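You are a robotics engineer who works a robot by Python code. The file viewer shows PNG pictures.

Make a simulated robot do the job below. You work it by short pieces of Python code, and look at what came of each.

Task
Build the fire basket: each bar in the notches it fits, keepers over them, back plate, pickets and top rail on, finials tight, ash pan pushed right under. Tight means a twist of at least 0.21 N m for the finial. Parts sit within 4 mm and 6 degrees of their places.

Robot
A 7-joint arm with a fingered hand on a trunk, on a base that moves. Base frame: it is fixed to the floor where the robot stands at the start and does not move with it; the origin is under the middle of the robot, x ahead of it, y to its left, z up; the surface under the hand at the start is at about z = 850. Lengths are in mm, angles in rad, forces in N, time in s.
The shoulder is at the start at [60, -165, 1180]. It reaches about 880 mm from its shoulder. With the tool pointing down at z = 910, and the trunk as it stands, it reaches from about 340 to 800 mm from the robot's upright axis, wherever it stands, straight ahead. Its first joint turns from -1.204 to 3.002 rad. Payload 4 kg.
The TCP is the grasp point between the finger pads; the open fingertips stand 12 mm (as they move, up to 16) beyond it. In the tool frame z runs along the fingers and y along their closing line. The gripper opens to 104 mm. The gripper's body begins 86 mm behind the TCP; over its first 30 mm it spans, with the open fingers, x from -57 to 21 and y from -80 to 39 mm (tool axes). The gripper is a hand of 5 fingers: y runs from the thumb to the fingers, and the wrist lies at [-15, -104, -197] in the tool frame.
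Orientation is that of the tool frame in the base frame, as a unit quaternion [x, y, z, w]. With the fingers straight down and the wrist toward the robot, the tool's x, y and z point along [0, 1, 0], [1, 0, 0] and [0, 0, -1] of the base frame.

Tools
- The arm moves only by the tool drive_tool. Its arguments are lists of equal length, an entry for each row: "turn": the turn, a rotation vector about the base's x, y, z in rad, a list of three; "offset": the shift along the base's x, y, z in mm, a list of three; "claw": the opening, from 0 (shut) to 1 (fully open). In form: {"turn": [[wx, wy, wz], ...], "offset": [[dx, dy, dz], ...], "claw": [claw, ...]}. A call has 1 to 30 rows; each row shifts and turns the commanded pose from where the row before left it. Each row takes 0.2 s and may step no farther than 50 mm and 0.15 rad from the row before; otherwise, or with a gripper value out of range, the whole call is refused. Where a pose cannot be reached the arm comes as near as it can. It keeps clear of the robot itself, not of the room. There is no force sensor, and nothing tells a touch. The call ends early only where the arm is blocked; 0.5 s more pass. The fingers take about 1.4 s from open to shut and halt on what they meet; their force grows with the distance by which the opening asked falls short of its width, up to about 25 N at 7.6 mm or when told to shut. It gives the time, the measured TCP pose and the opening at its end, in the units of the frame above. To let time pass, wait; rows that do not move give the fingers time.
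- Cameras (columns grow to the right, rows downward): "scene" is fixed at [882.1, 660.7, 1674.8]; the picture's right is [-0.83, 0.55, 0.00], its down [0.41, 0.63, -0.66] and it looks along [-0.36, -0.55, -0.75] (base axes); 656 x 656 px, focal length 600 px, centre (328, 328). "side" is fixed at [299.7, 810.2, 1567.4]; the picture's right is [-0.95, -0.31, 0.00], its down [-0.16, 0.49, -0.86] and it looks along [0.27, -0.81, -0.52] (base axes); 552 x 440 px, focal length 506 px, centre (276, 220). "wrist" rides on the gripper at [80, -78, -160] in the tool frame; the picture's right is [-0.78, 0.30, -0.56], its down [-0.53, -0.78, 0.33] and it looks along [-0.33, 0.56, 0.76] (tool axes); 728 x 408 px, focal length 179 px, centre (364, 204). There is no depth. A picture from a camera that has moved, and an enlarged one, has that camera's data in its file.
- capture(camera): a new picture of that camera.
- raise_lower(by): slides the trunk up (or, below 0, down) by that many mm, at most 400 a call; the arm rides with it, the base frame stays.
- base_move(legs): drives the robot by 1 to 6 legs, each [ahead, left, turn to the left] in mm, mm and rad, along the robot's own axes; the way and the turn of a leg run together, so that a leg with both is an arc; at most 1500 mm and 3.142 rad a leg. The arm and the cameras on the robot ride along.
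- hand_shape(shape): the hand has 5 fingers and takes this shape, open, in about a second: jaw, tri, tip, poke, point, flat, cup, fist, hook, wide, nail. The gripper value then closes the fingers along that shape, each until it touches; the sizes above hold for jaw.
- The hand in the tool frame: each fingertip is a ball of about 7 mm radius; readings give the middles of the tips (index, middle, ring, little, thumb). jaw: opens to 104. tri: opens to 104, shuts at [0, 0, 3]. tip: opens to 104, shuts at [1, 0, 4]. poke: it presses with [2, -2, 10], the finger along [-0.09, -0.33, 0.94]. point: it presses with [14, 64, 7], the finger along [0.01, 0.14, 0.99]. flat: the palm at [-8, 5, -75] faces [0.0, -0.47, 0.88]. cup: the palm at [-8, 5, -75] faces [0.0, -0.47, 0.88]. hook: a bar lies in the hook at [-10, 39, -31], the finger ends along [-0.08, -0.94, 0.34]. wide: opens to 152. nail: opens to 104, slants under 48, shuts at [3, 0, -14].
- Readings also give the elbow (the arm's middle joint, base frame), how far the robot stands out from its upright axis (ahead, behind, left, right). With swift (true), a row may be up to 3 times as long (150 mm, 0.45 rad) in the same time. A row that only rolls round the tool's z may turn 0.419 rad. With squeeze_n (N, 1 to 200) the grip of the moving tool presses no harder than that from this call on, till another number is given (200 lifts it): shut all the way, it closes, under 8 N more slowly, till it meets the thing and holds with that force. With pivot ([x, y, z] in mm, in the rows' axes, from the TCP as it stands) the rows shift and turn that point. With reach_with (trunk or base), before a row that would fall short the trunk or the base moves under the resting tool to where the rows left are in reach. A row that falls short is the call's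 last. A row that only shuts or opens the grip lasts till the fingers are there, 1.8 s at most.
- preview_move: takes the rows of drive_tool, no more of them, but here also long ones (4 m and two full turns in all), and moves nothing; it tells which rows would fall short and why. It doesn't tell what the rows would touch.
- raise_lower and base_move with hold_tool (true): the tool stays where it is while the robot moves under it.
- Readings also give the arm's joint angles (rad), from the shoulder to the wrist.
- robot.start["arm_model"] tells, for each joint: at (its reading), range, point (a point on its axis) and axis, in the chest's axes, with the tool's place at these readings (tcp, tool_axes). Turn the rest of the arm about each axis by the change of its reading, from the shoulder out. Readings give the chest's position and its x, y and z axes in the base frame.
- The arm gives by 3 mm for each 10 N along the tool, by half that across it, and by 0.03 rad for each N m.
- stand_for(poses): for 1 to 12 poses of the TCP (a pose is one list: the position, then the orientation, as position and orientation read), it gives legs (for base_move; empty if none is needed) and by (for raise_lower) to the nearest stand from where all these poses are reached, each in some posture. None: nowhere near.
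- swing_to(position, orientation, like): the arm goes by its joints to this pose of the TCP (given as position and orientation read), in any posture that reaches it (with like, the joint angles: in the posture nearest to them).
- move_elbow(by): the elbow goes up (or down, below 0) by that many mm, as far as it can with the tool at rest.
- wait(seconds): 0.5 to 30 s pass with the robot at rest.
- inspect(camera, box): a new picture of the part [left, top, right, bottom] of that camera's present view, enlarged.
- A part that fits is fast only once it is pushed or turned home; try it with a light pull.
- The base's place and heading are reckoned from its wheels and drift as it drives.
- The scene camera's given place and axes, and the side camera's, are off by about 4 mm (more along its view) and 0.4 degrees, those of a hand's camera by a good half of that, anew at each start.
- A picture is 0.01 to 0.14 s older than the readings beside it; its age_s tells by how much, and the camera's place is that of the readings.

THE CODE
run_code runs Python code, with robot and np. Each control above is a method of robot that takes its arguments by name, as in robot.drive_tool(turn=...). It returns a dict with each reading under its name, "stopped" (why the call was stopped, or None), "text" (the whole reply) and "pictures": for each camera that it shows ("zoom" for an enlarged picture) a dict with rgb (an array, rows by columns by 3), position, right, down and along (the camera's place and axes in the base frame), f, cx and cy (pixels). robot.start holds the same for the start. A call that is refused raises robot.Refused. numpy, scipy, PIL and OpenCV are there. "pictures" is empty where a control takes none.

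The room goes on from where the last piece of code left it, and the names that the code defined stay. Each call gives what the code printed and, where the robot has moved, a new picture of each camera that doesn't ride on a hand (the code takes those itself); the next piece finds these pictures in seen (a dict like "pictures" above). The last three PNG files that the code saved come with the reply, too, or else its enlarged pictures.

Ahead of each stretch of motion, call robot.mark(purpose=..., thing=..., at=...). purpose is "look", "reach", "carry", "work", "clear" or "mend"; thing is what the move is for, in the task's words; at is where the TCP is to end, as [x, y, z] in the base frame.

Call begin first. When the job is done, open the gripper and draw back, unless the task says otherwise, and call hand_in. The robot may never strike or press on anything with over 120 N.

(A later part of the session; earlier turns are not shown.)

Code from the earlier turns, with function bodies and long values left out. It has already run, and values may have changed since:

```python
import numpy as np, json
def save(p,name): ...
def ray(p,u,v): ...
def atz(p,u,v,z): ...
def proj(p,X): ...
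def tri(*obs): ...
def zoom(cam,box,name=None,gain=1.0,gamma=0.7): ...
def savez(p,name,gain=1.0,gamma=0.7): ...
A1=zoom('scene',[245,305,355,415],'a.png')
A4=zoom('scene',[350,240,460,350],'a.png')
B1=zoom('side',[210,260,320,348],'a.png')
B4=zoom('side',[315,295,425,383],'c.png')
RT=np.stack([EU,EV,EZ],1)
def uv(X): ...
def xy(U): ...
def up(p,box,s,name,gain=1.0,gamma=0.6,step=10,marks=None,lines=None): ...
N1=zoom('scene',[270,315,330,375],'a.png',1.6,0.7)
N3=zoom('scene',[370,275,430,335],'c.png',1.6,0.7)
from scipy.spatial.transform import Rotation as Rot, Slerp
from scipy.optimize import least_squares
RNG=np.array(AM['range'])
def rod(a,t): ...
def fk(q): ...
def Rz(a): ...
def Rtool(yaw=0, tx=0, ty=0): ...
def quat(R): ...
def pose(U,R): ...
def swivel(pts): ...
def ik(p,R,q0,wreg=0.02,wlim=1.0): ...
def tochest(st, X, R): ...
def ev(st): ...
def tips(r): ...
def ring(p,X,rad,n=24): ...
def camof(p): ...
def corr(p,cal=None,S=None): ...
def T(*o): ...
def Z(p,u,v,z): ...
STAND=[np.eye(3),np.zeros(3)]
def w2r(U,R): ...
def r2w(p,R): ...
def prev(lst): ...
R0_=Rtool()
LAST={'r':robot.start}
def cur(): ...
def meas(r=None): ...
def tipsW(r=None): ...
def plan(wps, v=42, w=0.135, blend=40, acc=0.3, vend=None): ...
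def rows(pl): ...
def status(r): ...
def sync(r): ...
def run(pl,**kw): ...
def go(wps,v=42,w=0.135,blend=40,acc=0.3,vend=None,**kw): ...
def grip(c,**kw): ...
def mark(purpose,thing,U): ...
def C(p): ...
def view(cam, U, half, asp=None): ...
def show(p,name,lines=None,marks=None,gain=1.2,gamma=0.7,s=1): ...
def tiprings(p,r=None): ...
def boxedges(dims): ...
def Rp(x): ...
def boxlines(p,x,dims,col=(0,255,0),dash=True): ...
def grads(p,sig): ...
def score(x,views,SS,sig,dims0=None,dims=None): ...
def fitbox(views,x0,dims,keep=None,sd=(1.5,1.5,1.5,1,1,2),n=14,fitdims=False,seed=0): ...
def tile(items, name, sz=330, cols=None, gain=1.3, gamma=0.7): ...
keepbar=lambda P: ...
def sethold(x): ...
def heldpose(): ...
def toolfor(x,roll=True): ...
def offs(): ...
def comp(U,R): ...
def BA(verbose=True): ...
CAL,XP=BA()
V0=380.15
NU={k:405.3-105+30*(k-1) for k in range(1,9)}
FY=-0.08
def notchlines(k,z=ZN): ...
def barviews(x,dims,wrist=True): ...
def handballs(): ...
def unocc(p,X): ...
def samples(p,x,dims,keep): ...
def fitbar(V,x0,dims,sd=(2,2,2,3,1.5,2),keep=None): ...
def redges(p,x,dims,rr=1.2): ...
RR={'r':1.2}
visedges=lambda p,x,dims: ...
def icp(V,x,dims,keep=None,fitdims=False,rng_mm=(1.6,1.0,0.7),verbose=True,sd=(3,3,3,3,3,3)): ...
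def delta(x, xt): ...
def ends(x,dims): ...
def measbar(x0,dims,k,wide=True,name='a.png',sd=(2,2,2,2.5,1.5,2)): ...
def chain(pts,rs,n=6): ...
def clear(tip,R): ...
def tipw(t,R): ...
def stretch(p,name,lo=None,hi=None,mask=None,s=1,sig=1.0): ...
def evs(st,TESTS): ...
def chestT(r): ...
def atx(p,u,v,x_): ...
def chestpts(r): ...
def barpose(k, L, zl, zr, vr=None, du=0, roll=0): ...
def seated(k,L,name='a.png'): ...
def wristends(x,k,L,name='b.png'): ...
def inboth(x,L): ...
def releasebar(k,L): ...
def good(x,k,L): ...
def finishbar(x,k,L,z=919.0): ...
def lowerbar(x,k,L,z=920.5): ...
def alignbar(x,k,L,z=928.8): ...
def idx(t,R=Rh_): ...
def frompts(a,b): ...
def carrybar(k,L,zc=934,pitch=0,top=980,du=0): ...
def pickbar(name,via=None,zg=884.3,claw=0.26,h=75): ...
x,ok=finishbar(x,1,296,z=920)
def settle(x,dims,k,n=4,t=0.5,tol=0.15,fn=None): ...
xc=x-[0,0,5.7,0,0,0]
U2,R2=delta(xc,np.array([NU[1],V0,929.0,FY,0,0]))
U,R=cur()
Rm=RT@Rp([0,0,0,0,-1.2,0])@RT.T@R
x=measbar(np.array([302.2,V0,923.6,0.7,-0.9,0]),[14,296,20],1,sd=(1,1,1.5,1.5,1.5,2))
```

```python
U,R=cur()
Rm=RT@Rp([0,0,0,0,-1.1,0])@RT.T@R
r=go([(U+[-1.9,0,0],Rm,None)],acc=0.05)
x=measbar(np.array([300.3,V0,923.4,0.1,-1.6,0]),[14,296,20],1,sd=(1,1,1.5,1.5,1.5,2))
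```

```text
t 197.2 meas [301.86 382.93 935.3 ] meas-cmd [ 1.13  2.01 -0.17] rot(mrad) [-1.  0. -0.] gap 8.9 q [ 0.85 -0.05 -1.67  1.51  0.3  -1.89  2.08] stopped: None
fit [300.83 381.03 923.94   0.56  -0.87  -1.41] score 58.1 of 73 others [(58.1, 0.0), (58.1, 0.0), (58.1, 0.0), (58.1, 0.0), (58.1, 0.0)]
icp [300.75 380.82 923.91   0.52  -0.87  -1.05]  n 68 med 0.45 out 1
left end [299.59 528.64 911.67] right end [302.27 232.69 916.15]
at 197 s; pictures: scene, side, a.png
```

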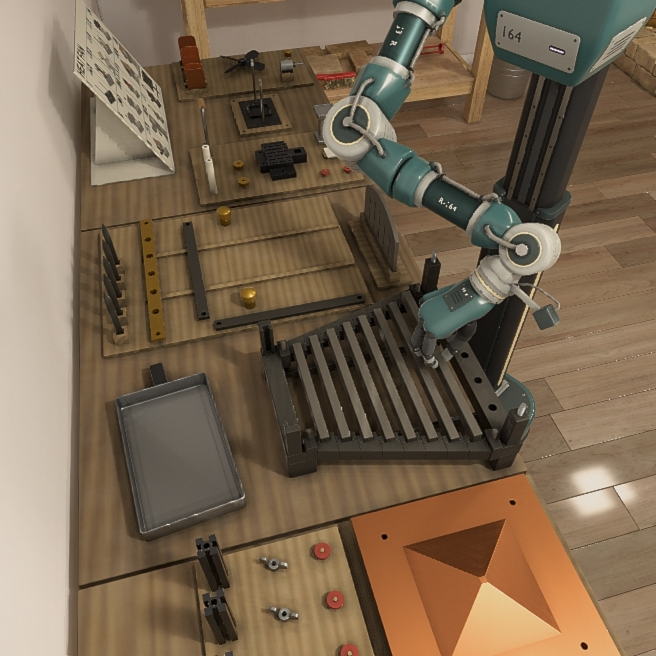

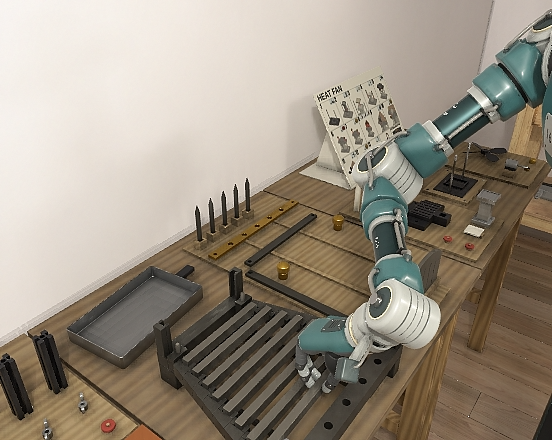

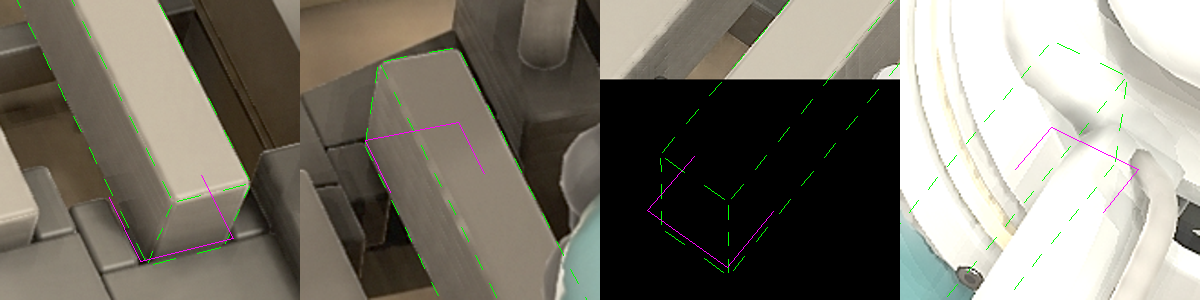

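```python
U,R=cur()
r=go([(U+[-1.3,0,0],R,None)],acc=0.04)
x=measbar(np.array([299.8,V0,923.4,0.0,-0.6,0]),[14,296,20],1,sd=(1,1,1.5,1.5,1.5,2))
```

```text
t 198.0 meas [299.77 383.18 935.1 ] meas-cmd [ 0.34  2.26 -0.37] rot(mrad) [-1. -3.  1.] gap 8.8 q [ 0.85 -0.06 -1.67  1.51  0.29 -1.89  2.08] stopped: None
fit [298.91 380.87 924.66  -0.21  -1.23  -2.01] score 60.5 of 76 others [(60.5, 0.0), (60.5, 0.0), (60.5, 0.0), (60.5, 0.0), (60.5, 0.0)]
icp [298.85 380.75 924.71  -0.23  -1.23  -1.72]  n 68 med 0.43 out 1
left end [299.75 528.5  911.55] right end [298.56 232.57 917.89]
at 198 s; pictures: scene, side, a.png
```

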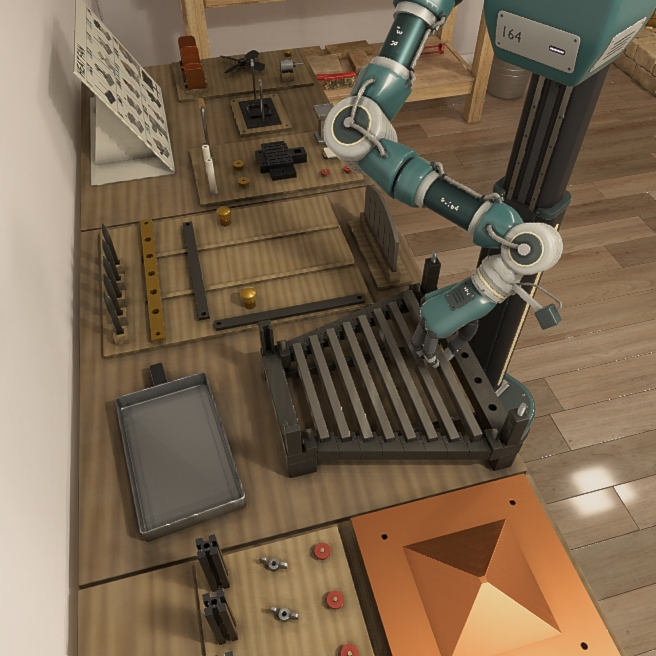

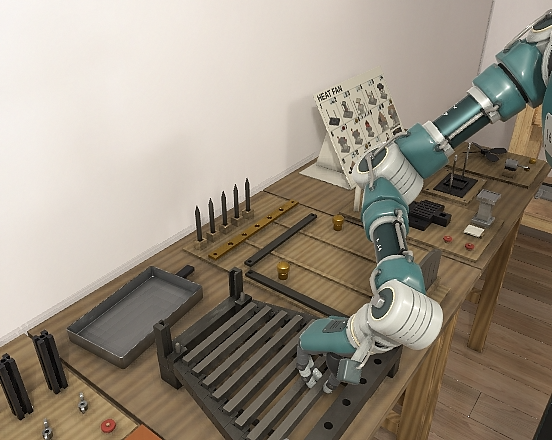

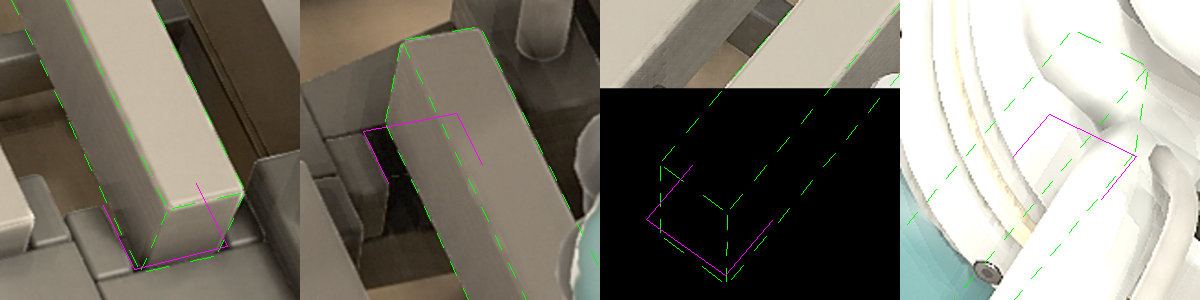

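```python
U,R=cur()
Rm=RT@Rp([0,0,0,0,1.3,0])@RT.T@R
r=go([(U+[0.85,-0.2,0],R,None,0.3),(U+[0.85,-0.3,-4.2],Rm,None)],acc=0.05)
x=measbar(np.array([299.9,V0,921,0.0,-0.3,0]),[14,296,20],1,sd=(1,1,2.5,1.5,1.5,2))
if inboth(x,296): print(releasebar(1,296))
```

```text
t 199.2 meas [301.67 383.18 929.5 ] meas-cmd [ 1.39  2.56 -1.77] rot(mrad) [-1. -2.  2.] gap 8.8 q [ 0.84 -0.04 -1.67  1.52  0.28 -1.87  2.09] stopped: None
fit [299.89 380.83 919.61   0.15   0.02  -1.79] score 58.8 of 74 others [(58.8, 0.0), (58.8, 0.0), (58.8, 0.0), (58.8, 0.0), (58.8, 0.0)]
icp [299.84 380.67 919.47   0.16   0.09  -0.97]  n 67 med 0.44 out 0
left end [299.61 528.69 909.72] right end [300.42 232.69 909.23]
left end [299.61 528.69 909.72] right end [300.42 232.69 909.23]
t 200.7 meas [301.48 383.12 930.9 ] meas-cmd [ 1.2   2.5  -0.37] rot(mrad) [-1. -2.  2.] gap 17.8 q [ 0.84 -0.04 -1.67  1.52  0.28 -1.87  2.09] stopped: None
fit [299.42 380.27 913.98  -0.07  -0.12  -0.09] score 56.6 of 76 others [(56.6, 0.0), (56.6, 0.0), (56.6, 0.1), (55.7, 0.4), (55.7, 0.4)]
icp [299.37 380.28 913.77  -0.06  -0.1    1.13]  n 64 med 0.38 out 4
left end [299.34 528.26 903.51] right end [299.02 232.26 904.03]
True
at 201 s; pictures: scene, side, a.png, b.png
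```

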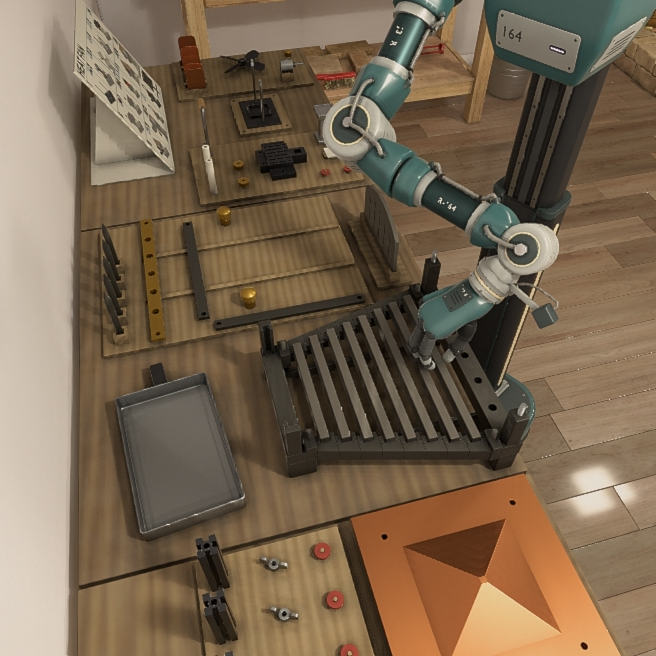

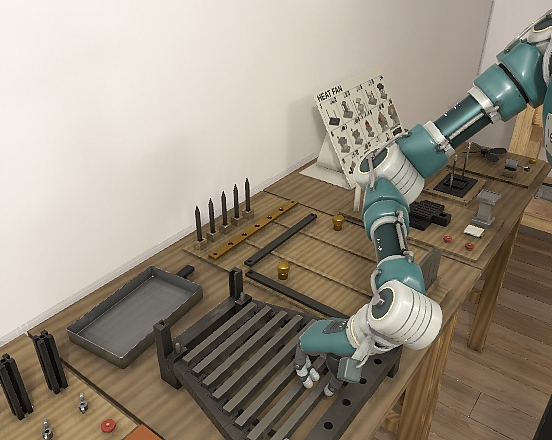

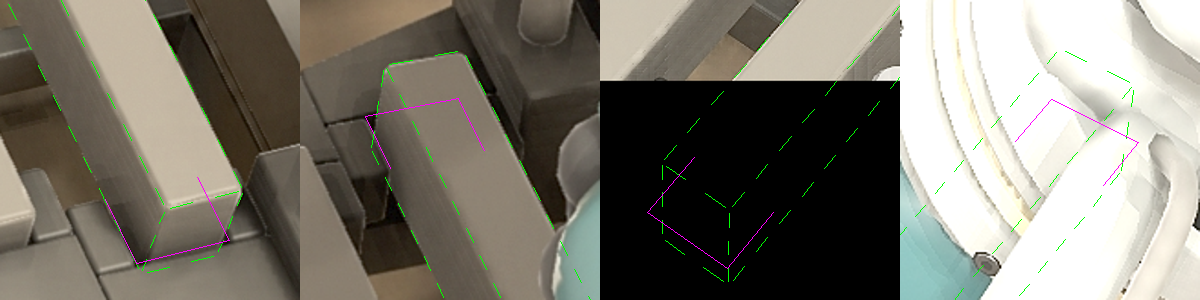

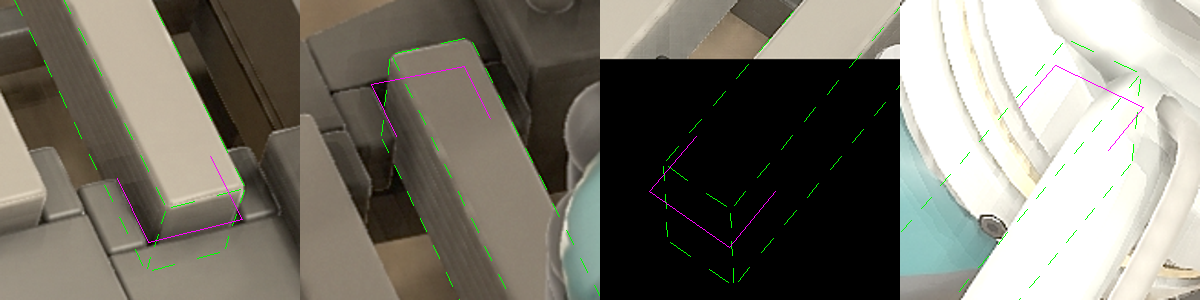

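```python
def circ(Xc,r,R=np.eye(3),n=24,col=(255,0,0)):
    P=[xy(Xc+R@[r*np.cos(t),r*np.sin(t),0]) for t in np.linspace(0,2*np.pi,n+1)]
    return [(P[i],P[i+1],col) for i in range(0,n,2)]
RR['r']=0.5
KP={}
for k,(a,b) in dict(k1=('k1n','k1f'),k2=('k2f','k2b')).items():
    A,B=uv(XP[a]),uv(XP[b]);g=frompts(A,B);g[2]=A[2]-4;print(k,A,B,np.linalg.norm(A-B),g)
    dk=[20,283,8];V1,E1_=barviews(g,dk,False)
    icp(V1[:2],g,dk,fitdims=True,sd=(3,3,0.1,3,0.03,0.2),rng_mm=(2,1.2,0.7));KP[k]=g
    if k=='k2': items=[(V1[j],[A,B][j],16,boxlines(V1[j],g,dk)+circ([A,B][j],5.25)) for j in range(2)]
for n,(P,a,b) in dict(BR=(N1,0,0),FR=(N3,0,0)).items():
    X=uv(XP[n]);items.append((corr(P),X-[0,0,8],16,circ(X-[0,0,17.6],4)+circ(X-[0,0,3],4)+circ(X,2.8)))
tile(items,'a.png',cols=4,sz=300)
print('front post',T((A4,474,160),(B4,368,107)),T((A4,543,148),(B4,424,132)),T((A4,450,111),(B4,393,73)),T((A4,447,316),(B4,347,240)))
print('rear post R',T((A1,77,101),(B1,123,33)),T((A1,152,88),(B1,163,49)),T((A1,157,119),(B1,146,63)),T((A1,84,132),(B1,108,46)))
print('slot',T((A1,108,153),(B1,103,60)),T((A1,146,143),(B1,121,69)),T((A1,165,141),(B1,132,74)),T((A1,90,156),(B1,92,54)))
```

```text
k1 [650.28 135.05 872.47] [ 649.95 -130.24  872.45] 265.29300903038995 [650.12   2.41 868.47  -0.07   0.     0.  ]
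icp [649.86   3.56 868.47  -0.1   -0.    -0.1 ] [ 19.87 280.69   9.32] n 93 med 0.25 out 0
k2 [361.94 162.4  866.18] [626.88 160.19 866.17] 264.95159873750146 [494.41 161.29 862.18  89.52   0.     0.  ]
icp [494.01 161.49 862.18  89.5   -0.     0.  ] [ 20.23 280.94   7.55] n 61 med 0.04 out 1
front post [263.64 230.93 981.94] [243.   231.59 982.4 ] [263.75 211.93 983.79] [263.82 231.28 920.01]
rear post R [567.07 277.02 978.76] [547.18 277.13 979.31] [547.89 286.54 977.78] [567.14 286.23 977.39]
slot [562.48 294.69 977.55] [552.47 295.36 978.67] [547.47 295.05 978.08] [567.27 295.52 978.73]
at 201 s; pictures: a.png
```

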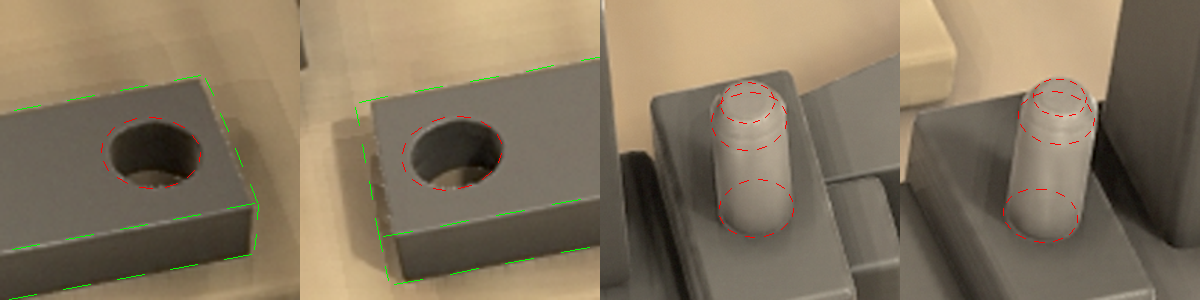

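```python
dk=[20,281,8];HK=132.5
PIN={k:uv(XP[k]) for k in['FL','BL','FR','BR']}
def ktarget(s,z):
    x=frompts(PIN['F'+s],PIN['B'+s]);x[2]=z;return x
def holes(x): R=Rp(x);return [x[:3]+R@[0,s*HK,-4] for s in(1,-1)]
def meask(x0,s=None,name='a.png',sd=(2,2,2,2.5,1.5,3),wrist=False):
    RR['r']=0.5
    V,E=barviews(x0,dk,False)
    x=fitbox(V,x0,dk,None,sd=sd,n=15);x=icp(V,x,dk);H=holes(x);R=Rp(x)
    if s: print('front hole - pin',H[0]-PIN['F'+s],'rear hole - pin',H[1]-PIN['B'+s])
    if wrist: V=V+[view('wrist',h,50) for h in H]
    items=[]
    for j,p in enumerate(V):
        h=H[j%2];L=boxlines(p,x,dk)+circ(h+R@[0,0,8],5,R)
        if s: L+=circ(PIN['FB'[j%2]+s],2.8,col=(255,0,255))
        items.append((p,h,24,L))
    tile(items,name,sz=300,cols=4 if not wrist else 3,gain=1.6);return x
def pickk(xb,via,zg,h=70,R_=None,dg=(0.3,-0.3)):
    Rk=Rtool(xb[3],0,0) if R_ is None else R_;g=np.array([xb[0]+dg[0],xb[1]+dg[1],zg])
    mark('reach','keeper',g)
    r=go(via+[(g+[0,0,h],Rk,0.32,50),(g,Rk,0.32)],vend=0.4);print(tipsW()[[0,1,4]])
    r=grip(0.10,squeeze_n=200)
    r=robot.wait(seconds=1.0);LAST['r']=r;print(r['finger_gap'],r['fingertips'])
    sethold(xb)
U,R=cur()
pickk(KP['k1'],[(U+[0,-3,65],R,0.18,35),([480,200,1010],R0_,0.3,100)],873.3)
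x=meask(KP['k1'])
```

```text
t 205.2 meas [651.49   2.38 873.1 ] meas-cmd [ 1.07  0.28 -0.2 ] rot(mrad) [1. 4. 6.] gap 30.7 q [ 0.84  1.03 -1.55  1.5   0.36 -0.82  1.65] stopped: None
[[674.23  11.89 869.21]
 [675.51  -6.91 868.79]
 [627.58   1.38 870.6 ]]
t 206.5 meas [651.36   2.76 873.4 ] meas-cmd [0.95 0.66 0.1 ] rot(mrad) [1. 4. 6.] gap 15.0 q [ 0.84  1.03 -1.55  1.51  0.36 -0.82  1.65] stopped: None
15.1 [[7.7, 13.3, 3.6], [-8.4, 14.5, 4.3], [-25.0, -4.5, -65.1], [-37.3, -6.4, -70.6], [-0.3, -15.9, 2.8]]
in hand [-0.51 -1.71  5.13]
fit [651.67   2.17 867.92  -0.41  -0.04  -0.94] score 106.7 of 133 others [(106.7, 0.0), (106.7, 0.0), (106.7, 0.0), (106.7, 0.1), (106.7, 0.1)]
icp [651.74   1.81 867.92  -0.4   -0.02  -1.03]  n 105 med 0.2 out 0
at 208 s; pictures: scene, side, a.png
```

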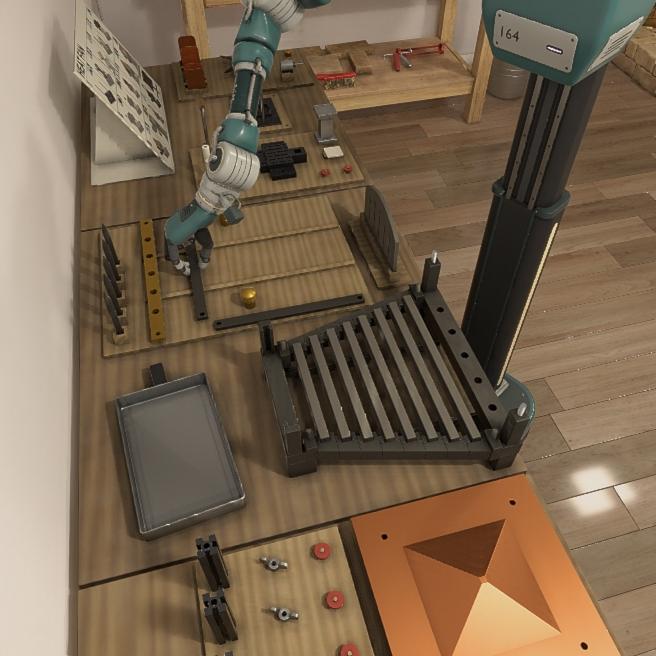

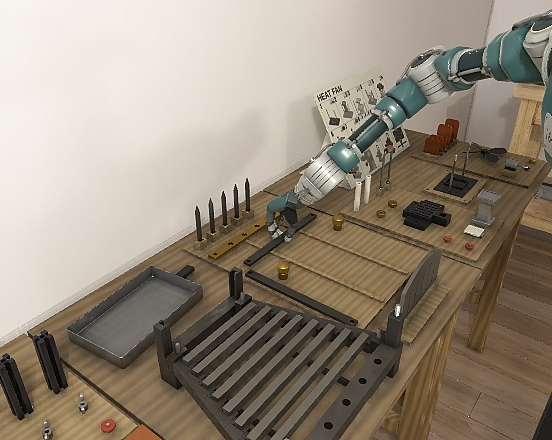

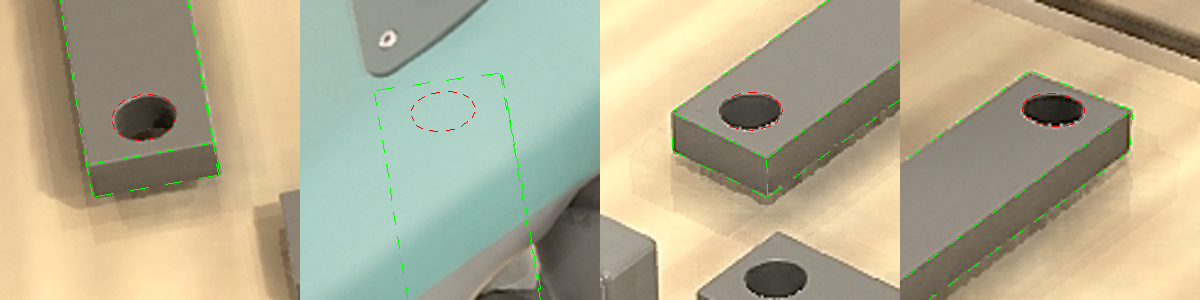

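```python
sethold(x)
xt=ktarget('L',955);print(xt);xt[1]-=30
Uh,Rh=delta(x,xt);U,R=cur()
Rm=Rot.from_rotvec([0,0,np.radians(38)]).as_matrix()@R
mark('carry','keeper',Uh+[0,30,-24])
r=go([(U+[0,0,70],R,None,40),([540,190,1030],Rm,None,90),(Uh+[0,-25,72],Rh,None,45),(Uh,Rh,None)],acc=0.2,w=0.1,vend=0.4)
r=robot.wait(seconds=0.5);LAST['r']=r;print(r['fingertips'])
x=meask(heldpose(),'L',sd=(2,2,3,3,3,3),wrist=True)
```

```text
in hand [-1.12 -0.1   5.68]
[405.53 498.76 955.    75.03   0.     0.  ]
t 212.8 meas [405.98 468.71 959.8 ] meas-cmd [ 1.05  1.05 -0.6 ] rot(mrad) [7. 3. 1.] gap 15.0 q [ 1.14  0.17 -1.67  1.35  0.8  -0.77  0.66] stopped: None
[[7.7, 13.3, 3.6], [-8.4, 14.5, 4.3], [-24.7, -3.9, -66.5], [-37.3, -6.4, -70.6], [-0.3, -15.9, 2.8]]
fit [406.58 467.99 954.19  75.82   0.87   1.55] score 62.6 of 91 others [(51.9, 2.7), (50.0, 2.8), (46.4, 7.0), (44.7, 13.7), (41.6, 12.9)]
icp [406.81 467.75 953.78  75.85   0.79   1.86]  n 86 med 0.19 out 0
front hole - pin [  0.66 -32.95  10.04] rear hole - pin [  1.74 -29.31   6.47]
at 213 s; pictures: scene, side, a.png
```

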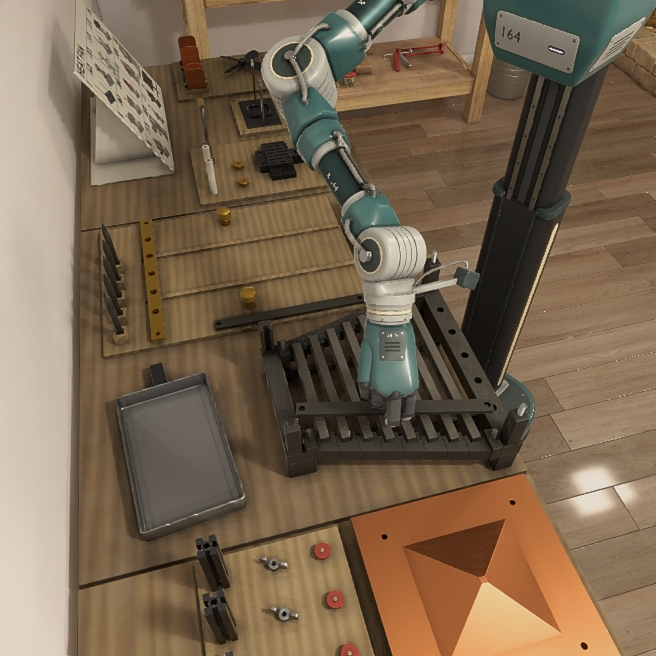

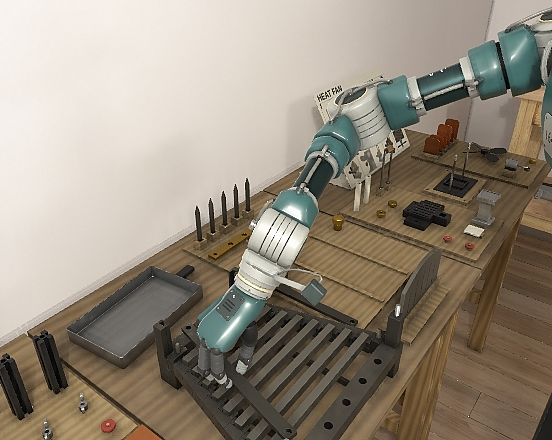

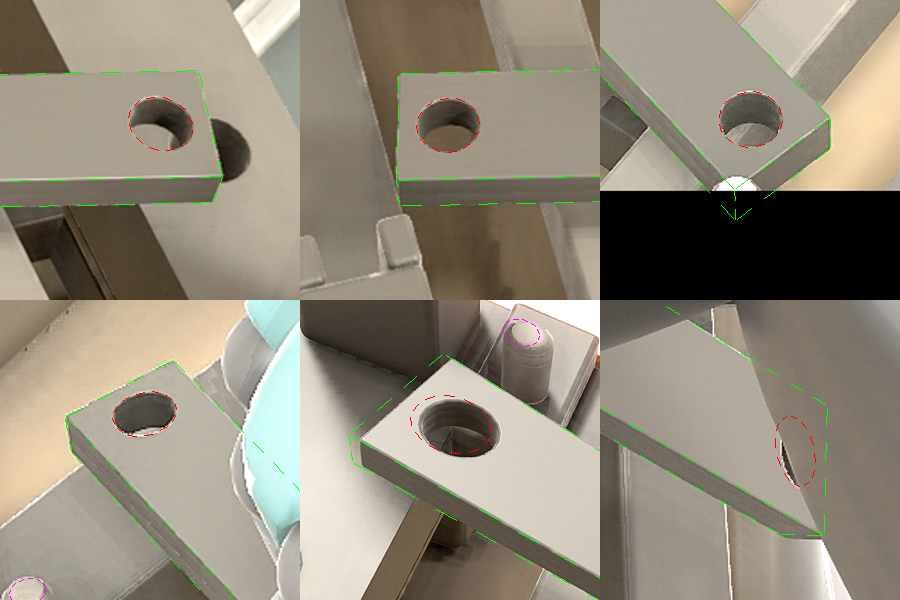

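```python
xt=ktarget('L',948.6);U,R=delta(x,xt)
r=go([(U+[0,-3,3],R,None,3),(U,R,None)],acc=0.1,v=20)
r=robot.wait(seconds=0.5);LAST['r']=r;print(r['fingertips'])
x=meask(xt,'L',sd=(1,1,1.5,1.5,1,2),wrist=True)
```

```text
t 215.5 meas [406.08 499.86 953.8 ] meas-cmd [ 2.57  1.34 -1.38] rot(mrad) [-2. -5. -1.] gap 15.0 q [ 1.12  0.08 -1.66  1.23  0.76 -0.75  0.67] stopped: None
[[7.7, 13.3, 3.6], [-8.4, 14.5, 4.3], [-24.7, -3.9, -66.5], [-37.3, -6.4, -70.6], [-0.3, -15.9, 2.8]]
fit [405.94 498.22 947.67  74.81  -0.21   0.33] score 59.2 of 78 others [(59.2, 0.1), (59.2, 0.1), (59.2, 0.1), (59.2, 0.1), (59.2, 0.1)]
icp [405.88 498.37 947.92  74.78  -0.16   0.72]  n 67 med 0.28 out 1
front hole - pin [0.42 0.12 1.99] rear hole - pin [ 0.27 -1.01  2.81]
at 216 s; pictures: scene, side, a.png
```

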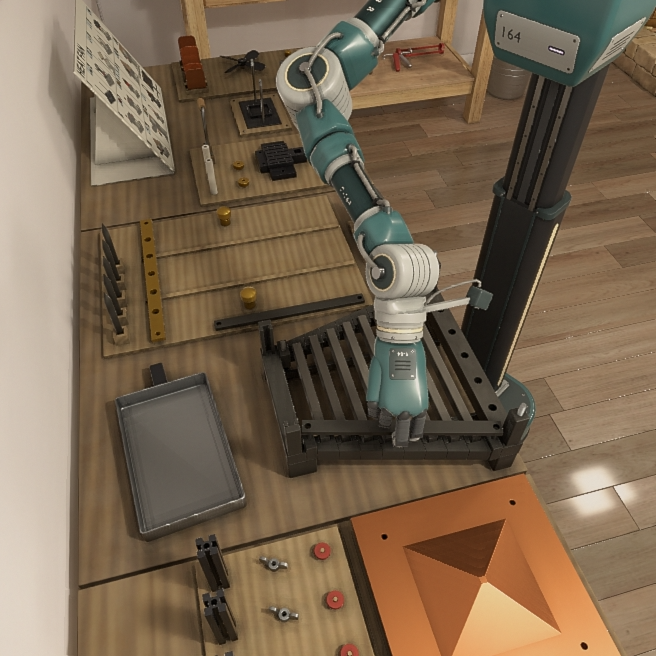

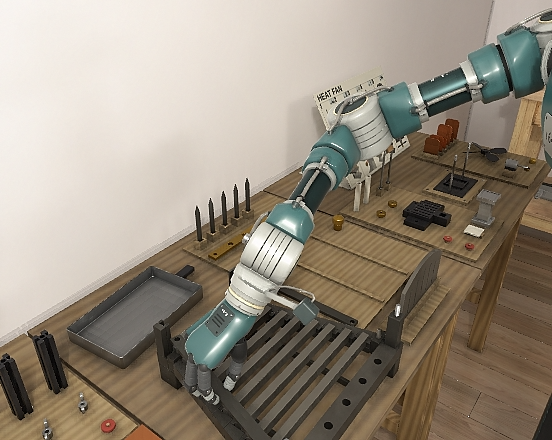

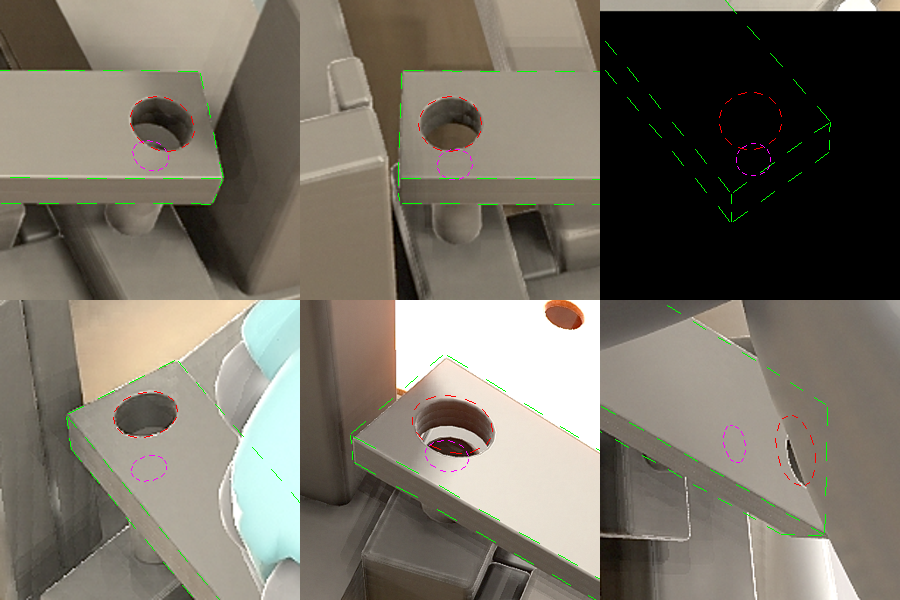

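```python
def lowerk(x,s,z=931.5):
    xt=ktarget(s,z);xt[5]=x[5]*0.5;U,R=delta(x,xt);d0_=offs()[0]
    r=go([(U+[0,0,x[2]-1-z],R,None,1),(U,R,None)],acc=0.08,v=8)
    print('extra give',offs()[0]-d0_)
    return meask(xt+[0,0,3,0,0,0],s,sd=(1,1,5,1.5,2,2))
x=lowerk(x,'L')
```

```text
t 218.5 meas [403.89 500.7  937.2 ] meas-cmd [ 0.73  1.86 -1.56] rot(mrad) [-3. -4.  3.] gap 15.2 q [ 1.09  0.07 -1.67  1.19  0.74 -0.71  0.65] stopped: None
extra give [-1.62  0.49 -0.18]
fit [405.29 499.99 931.43  74.87   0.85   1.45] score 60.1 of 75 others [(60.1, 0.0), (60.1, 0.0), (60.1, 0.1), (60.1, 0.1), (57.8, 1.5)]
icp [405.5  500.19 931.7   74.75   1.07   1.14]  n 66 med 0.24 out 0
front hole - pin [ -0.01   2.01 -11.38] rear hole - pin [ -0.25   0.72 -16.26]
at 219 s; pictures: scene, side, a.png
```

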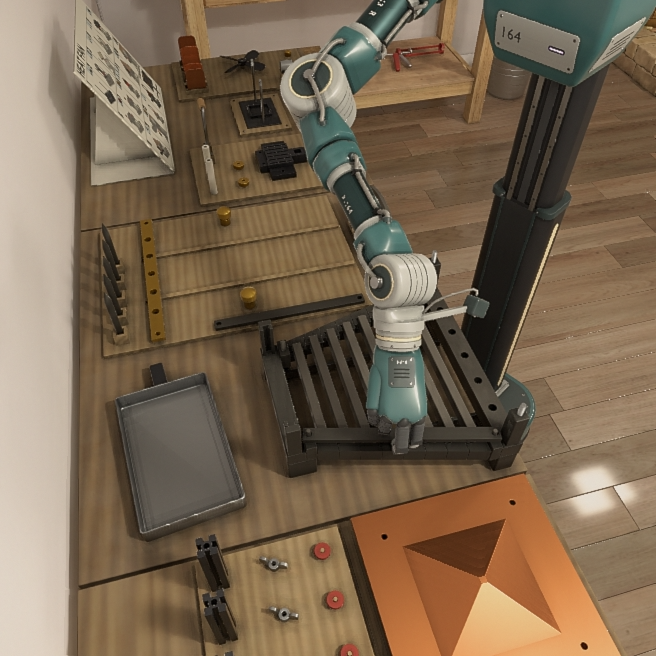

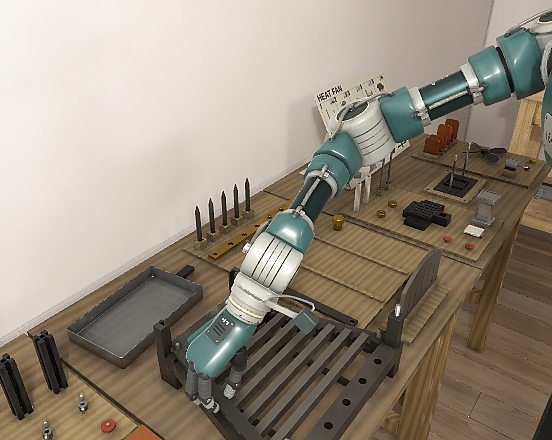

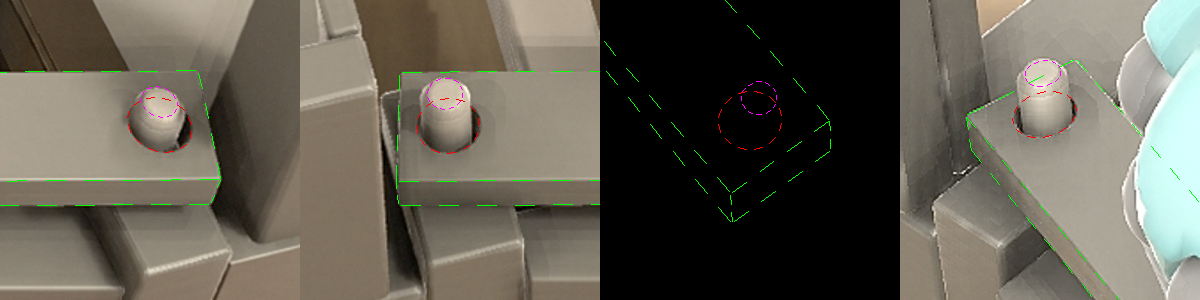

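```python
U,R=cur()
r=go([(U+[0,-0.8,-3.0],R,None)],acc=0.1)
U,R=cur();mark('clear','keeper',U+[0,0,60])
r=grip(0.27)
x=meask(ktarget('L',928),'L',sd=(1,1,2,1,1,2))
if abs(x[2]-928)<1.5:
    xb=KP['k2'];Rk=Rtool(xb[3]);g=np.array([xb[0]-0.7,xb[1]-0.3,868.0])
    mark('reach','keeper',g)
    r=go([(U+[0,-3,55],R,0.3,35),([470,290,990],Rtool(85),0.32,70),(g+[0,0,70],Rk,0.3,45),(g,Rk,0.3)],vend=0.3);print(tipsW()[[0,1,4]])
    Va=view('scene',g,60);Vb=view('side',g,60);Vc=view('wrist',g,70)
    tile([(p,g,45,tiprings(p)) for p in(Va,Vb,Vc)],'b.png',sz=400)
```

```text
t 219.3 meas [405.16 500.71 934.1 ] meas-cmd [ 2.    2.66 -1.66] rot(mrad) [ 1. -8.  3.] gap 15.3 q [ 1.08  0.07 -1.67  1.19  0.73 -0.7   0.65] stopped: None
t 220.8 meas [405.03 500.14 934.2 ] meas-cmd [ 1.87  2.09 -1.56] rot(mrad) [ 1. -8.  3.] gap 28.9 q [ 1.08  0.07 -1.67  1.18  0.73 -0.7   0.65] stopped: None
fit [405.63 499.03 928.22  75.24   0.05   0.74] score 60.0 of 75 others [(60.0, 0.0), (60.0, 0.1), (60.0, 0.1), (57.1, 2.2), (57.1, 2.2)]
icp [405.74 499.19 928.4   75.16   0.17   0.9 ]  n 67 med 0.27 out 0
front hole - pin [  0.04   0.08 -16.76] rear hole - pin [  0.34   0.65 -17.48]
t 225.1 meas [496.88 161.67 871.1 ] meas-cmd [3.17 0.68 3.1 ] rot(mrad) [-4. -1. -3.] gap 33.0 q [ 1.1   0.88 -1.92  1.56  1.56 -0.26 -0.48] stopped: None
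[[489.25 183.85 866.91]
 [506.25 184.55 866.92]
 [495.7  137.37 867.8 ]]
at 225 s; pictures: scene, side, a.png, b.png
```

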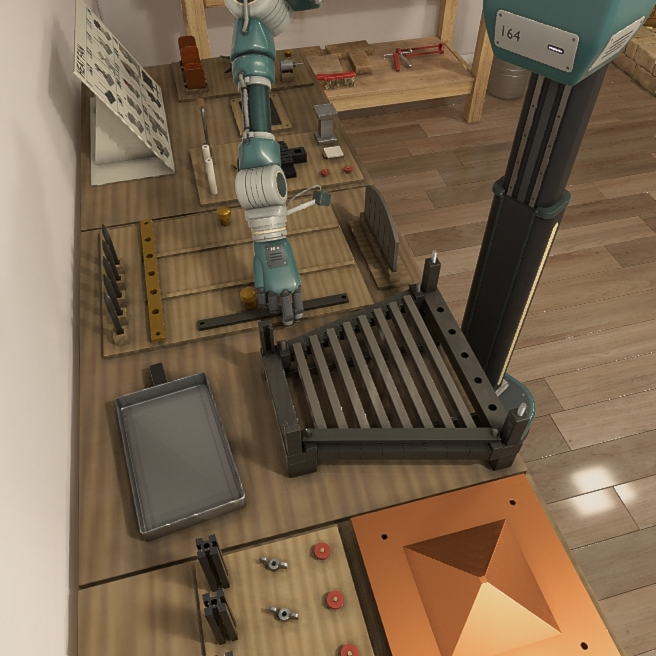

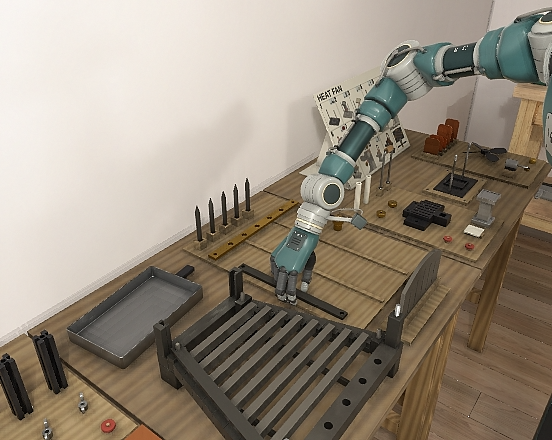

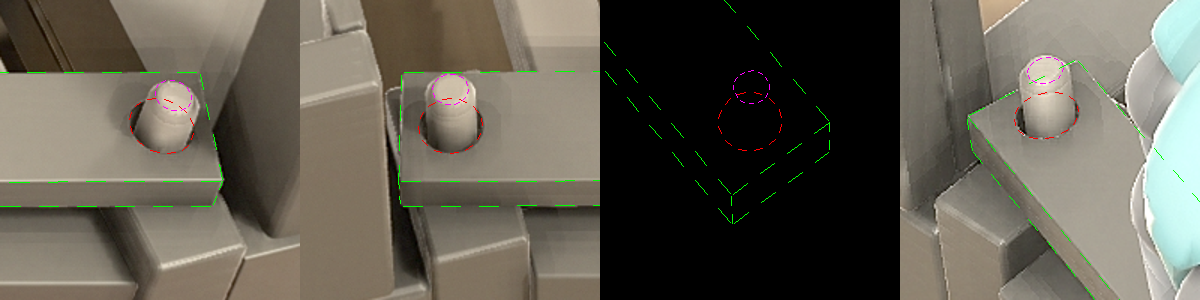

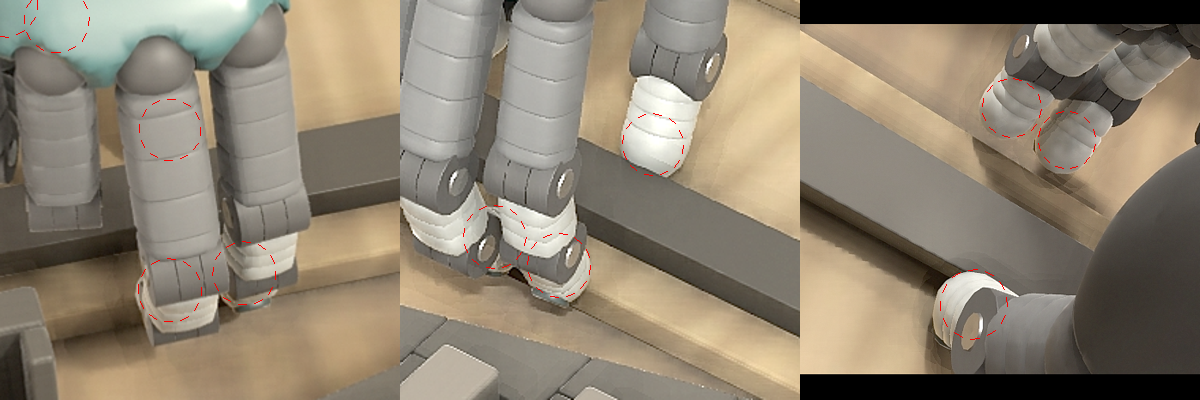

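```python
print(LAST['r']['text'])
Va=view('scene',[520,155,866],190);Vb=view('side',[520,155,866],190)
show(Va,'a.png',boxlines(Va,KP['k2'],dk));show(Vb,'b.png',boxlines(Vb,KP['k2'],dk),s=1.3)
```

```text
clock: 225.1
position: [522.5, -4.8, 871.1]
orientation: [0.167, 0.986, -0.002, 0.0]
finger_gap: 33.0
shape: tri
fingertips: [[7.9, 22.1, 4.1], [-9.1, 23.0, 4.1], [-24.9, -6.4, -55.4], [-35.5, -7.8, -61.5], [0.9, -24.3, 3.4]]
joint angles: [1.096, 0.881, -1.92, 1.564, 1.557, -0.262, -0.483]
elbow: [370.4, -310.6, 1282.2]
joints allow a turn about the tool's z of: [0.0, 0.0]
trunk travel left (down, up): [-886.0, 24.0]
robot x, y, heading: [30.1, 48.2, 0.199]
stands out: [537.0, 240.0, 240.0, 494.0]
chest position: [33.5, 43.2, 1390.3]
chest axes: [[0.9803, 0.1973, -0.0009], [-0.1973, 0.9803, 0.0028], [0.0015, -0.0025, 1.0]]
at 225 s; pictures: a.png, b.png
```

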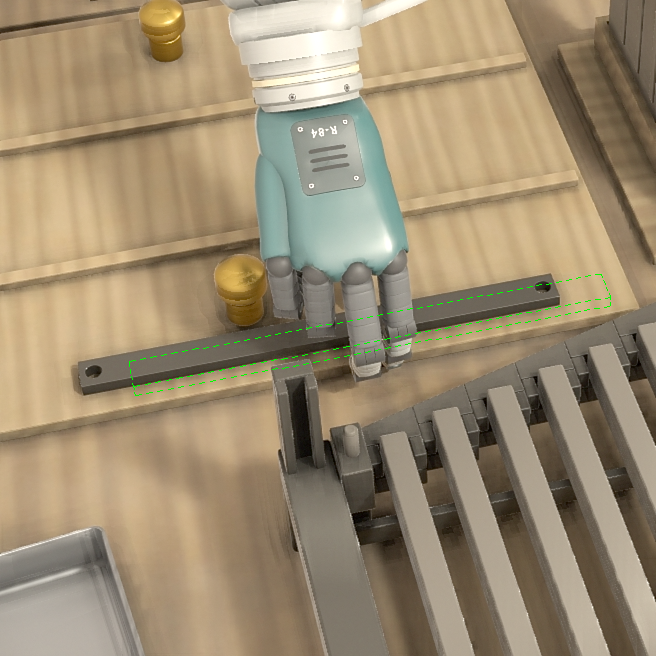

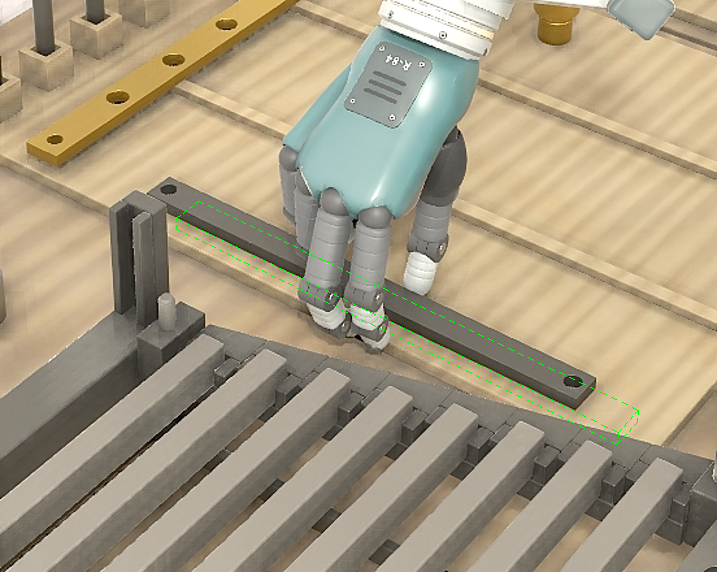

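```python
A,B=T((Va,543,287),(Vb,573/1.3,382/1.3)),T((Va,93,371),(Vb,168/1.3,189/1.3));print(A,B)
g=frompts(A,B);g[2]=862.2
V1,E1_=barviews(g,dk,False);KP['k2']=icp(V1,g,dk,sd=(3,3,0.1,3,0.03,0.2))
def ikW(U,R,q0=None,elbowz=None,r=None):
    r=r or LAST['r'];Rc,pc=chestT(r);p,Rr=w2r(U,R);p=Rc.T@(p-pc);Rr=Rc.T@Rr
    q0=np.array(r['joint angles']) if q0 is None else q0
    def f(q):
        P,Rq,pts=fk(q)
        return np.r_[P-p,Rot.from_matrix(Rq@Rr.T).as_rotvec()*300,(q-q0)*0.3,0 if elbowz is None else (pts[3][2]+pc[2]-elbowz)*0.3]
    s=least_squares(f,q0,bounds=(RNG[:,0]-1e-3,RNG[:,1]+1e-3));P,Rq,pts=fk(s.x)
    return s.x,np.linalg.norm(P-p),uv(STAND[0]@(Rc@pts[3]+pc)+STAND[1])
for ez in(1282,1240,1200,1170):
    for U,R in[([523,156,870],Rtool(89.5)),([480,240,1000],Rtool(97)),([405,291,960],Rtool(105)),([405,261,933],Rtool(105))]:
        print(ez,U,*ikW(U,R,elbowz=ez))
```

```text
[390.3  154.24 866.12] [655.45 152.8  866.77]
icp [522.85 153.18 862.12  89.68  -0.02   0.03]  n 117 med 0.3 out 0
1282 [523, 156, 870] [ 1.12  0.87 -1.93  1.47  1.89 -0.28 -0.82] 0.0008376687611114465 [ 453.03 -172.63 1280.6 ]
1282 [480, 240, 1000] [ 1.09  0.85 -1.52  1.76  1.41 -0.71 -0.35] 0.00032409840788042457 [ 455.06 -166.94 1280.62]
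1282 [405, 291, 960] [ 1.19  0.66 -1.79  1.74  1.3  -0.56 -0.21] 0.00032477611251495973 [ 470.3  -100.93 1280.71]
1282 [405, 261, 933] [ 1.18  0.71 -1.87  1.75  1.3  -0.47 -0.24] 0.0003484072428608641 [ 467.69 -118.32 1280.68]
1240 [523, 156, 870] [ 0.84  0.89 -1.51  1.47  1.61 -0.46 -0.72] 0.00034013238992969106 [ 424.6  -195.09 1238.63]
1240 [480, 240, 1000] [ 0.88  0.83 -1.23  1.76  1.32 -0.86 -0.39] 0.0004557049526582413 [ 434.91 -171.36 1238.66]
1240 [405, 291, 960] [ 0.99  0.68 -1.53  1.74  1.24 -0.71 -0.29] 0.0003317523217107952 [ 450.41 -116.07 1238.73]
1240 [405, 261, 933] [ 0.97  0.74 -1.58  1.75  1.25 -0.63 -0.34] 0.0003260494690502296 [ 445.67 -137.72 1238.7 ]
1200 [523, 156, 870] [ 0.6   0.86 -1.14  1.47  1.44 -0.63 -0.74] 0.0006045719283900414 [ 393.73 -203.48 1198.69]
1200 [480, 240, 1000] [ 0.69  0.76 -0.97  1.76  1.24 -1.01 -0.45] 0.0005594527376287205 [ 411.3  -167.67 1198.72]
1200 [405, 291, 960] [ 0.81  0.65 -1.28  1.74  1.17 -0.86 -0.37] 0.0004057216379501143 [ 425.19 -123.22 1198.77]
1200 [405, 261, 933] [ 0.76  0.72 -1.31  1.75  1.19 -0.78 -0.42] 0.00042753245689790574 [ 418.46 -147.97 1198.74]
1170 [523, 156, 870] [ 0.44  0.79 -0.88  1.47  1.33 -0.76 -0.78] 0.0007303946363528812 [ 368.18 -201.52 1168.75]
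1170 [480, 240, 1000] [ 0.57  0.69 -0.79  1.76  1.17 -1.12 -0.5 ] 0.0006124588176017369 [ 390.24 -158.87 1168.79]
1170 [405, 291, 960] [ 0.67  0.61 -1.09  1.74  1.11 -0.98 -0.43] 0.0004699057896038741 [ 401.73 -123.29 1168.83]
1170 [405, 261, 933] [ 0.62  0.67 -1.11  1.75  1.13 -0.9  -0.49] 0.0005141530341458484 [ 393.68 -149.9  1168.79]
at 225 s; pictures: 672_zoom.png, 673_zoom.png, 674_zoom.png
```

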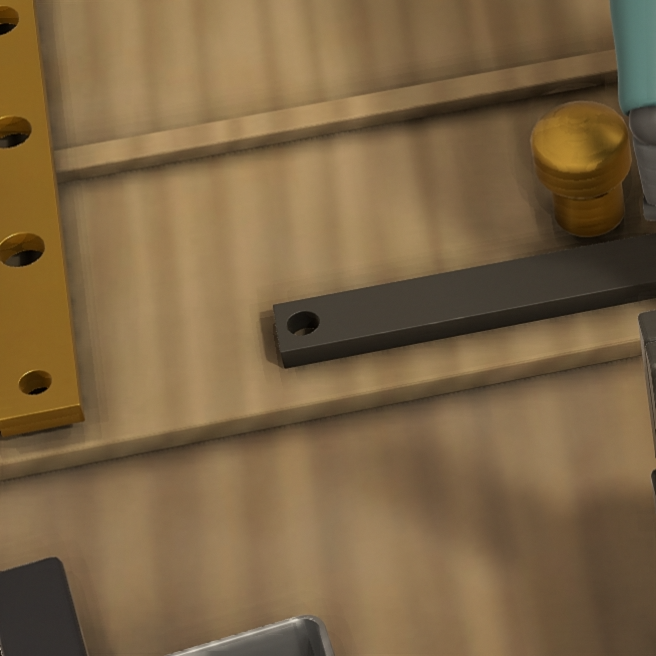

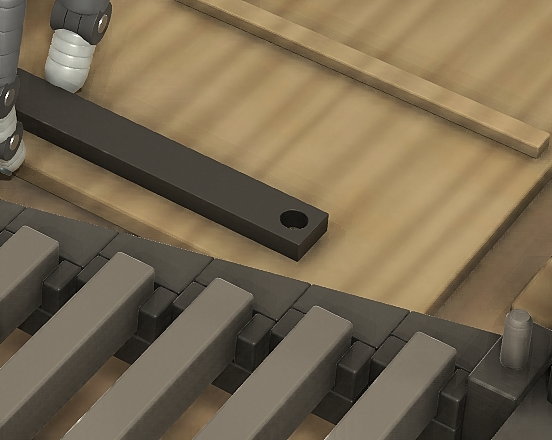

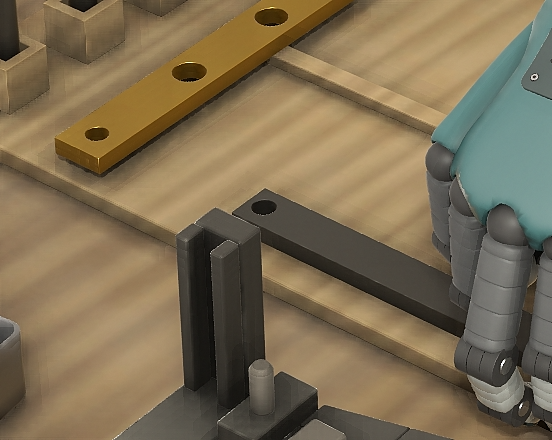

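```python
xb=KP['k2'].copy();xb[4:]=0;Rk=Rtool(xb[3]);g=np.array([xb[0]-1.0,xb[1]-0.5,868.3])
mark('mend','keeper',g)
U,R=cur()
r=go([(U+[1,-3,24],R,0.32)],acc=0.12,v=8)
r=robot.move_elbow(by=-85);LAST['r']=r;status(r);print(r['elbow'],r['text'].split('\n')[7])
r=go([(g+[0,0,22],Rk,0.31,8),(g,Rk,0.31)],v=10,acc=0.2,vend=0.4);print(tipsW()[[0,1,4]])
Va=view('scene',g,60);Vb=view('side',g,60);Vc=view('wrist',g,70)
tile([(p,g,45,tiprings(p)+boxlines(p,xb,dk)) for p in(Va,Vb,Vc)],'b.png',sz=400)
```

```text
t 228.5 meas [496.29 158.1  889.8 ] meas-cmd [ 1.58  0.11 -2.2 ] rot(mrad) [ 0. -2. -1.] gap 31.8 q [ 1.13  0.93 -1.92  1.64  1.49 -0.29 -0.42] stopped: None
t 230.1 meas [495.78 158.03 890.1 ] meas-cmd [ 1.07  0.04 -1.9 ] rot(mrad) [ 0. -2. -1.] gap 31.8 q [ 0.58  0.91 -1.14  1.64  1.3  -0.64 -0.55] stopped: None
[301.2, -329.6, 1209.1] elbow: [301.2, -329.6, 1209.1]
t 232.8 meas [523.14 153.5  870.7 ] meas-cmd [1.29 0.83 2.4 ] rot(mrad) [-0. -0.  2.] gap 32.4 q [ 0.59  0.86 -1.12  1.48  1.44 -0.64 -0.74] stopped: None
[[514.53 176.94 866.9 ]
 [531.03 176.18 867.1 ]
 [523.15 128.2  868.1 ]]
at 233 s; pictures: scene, side, b.png
```

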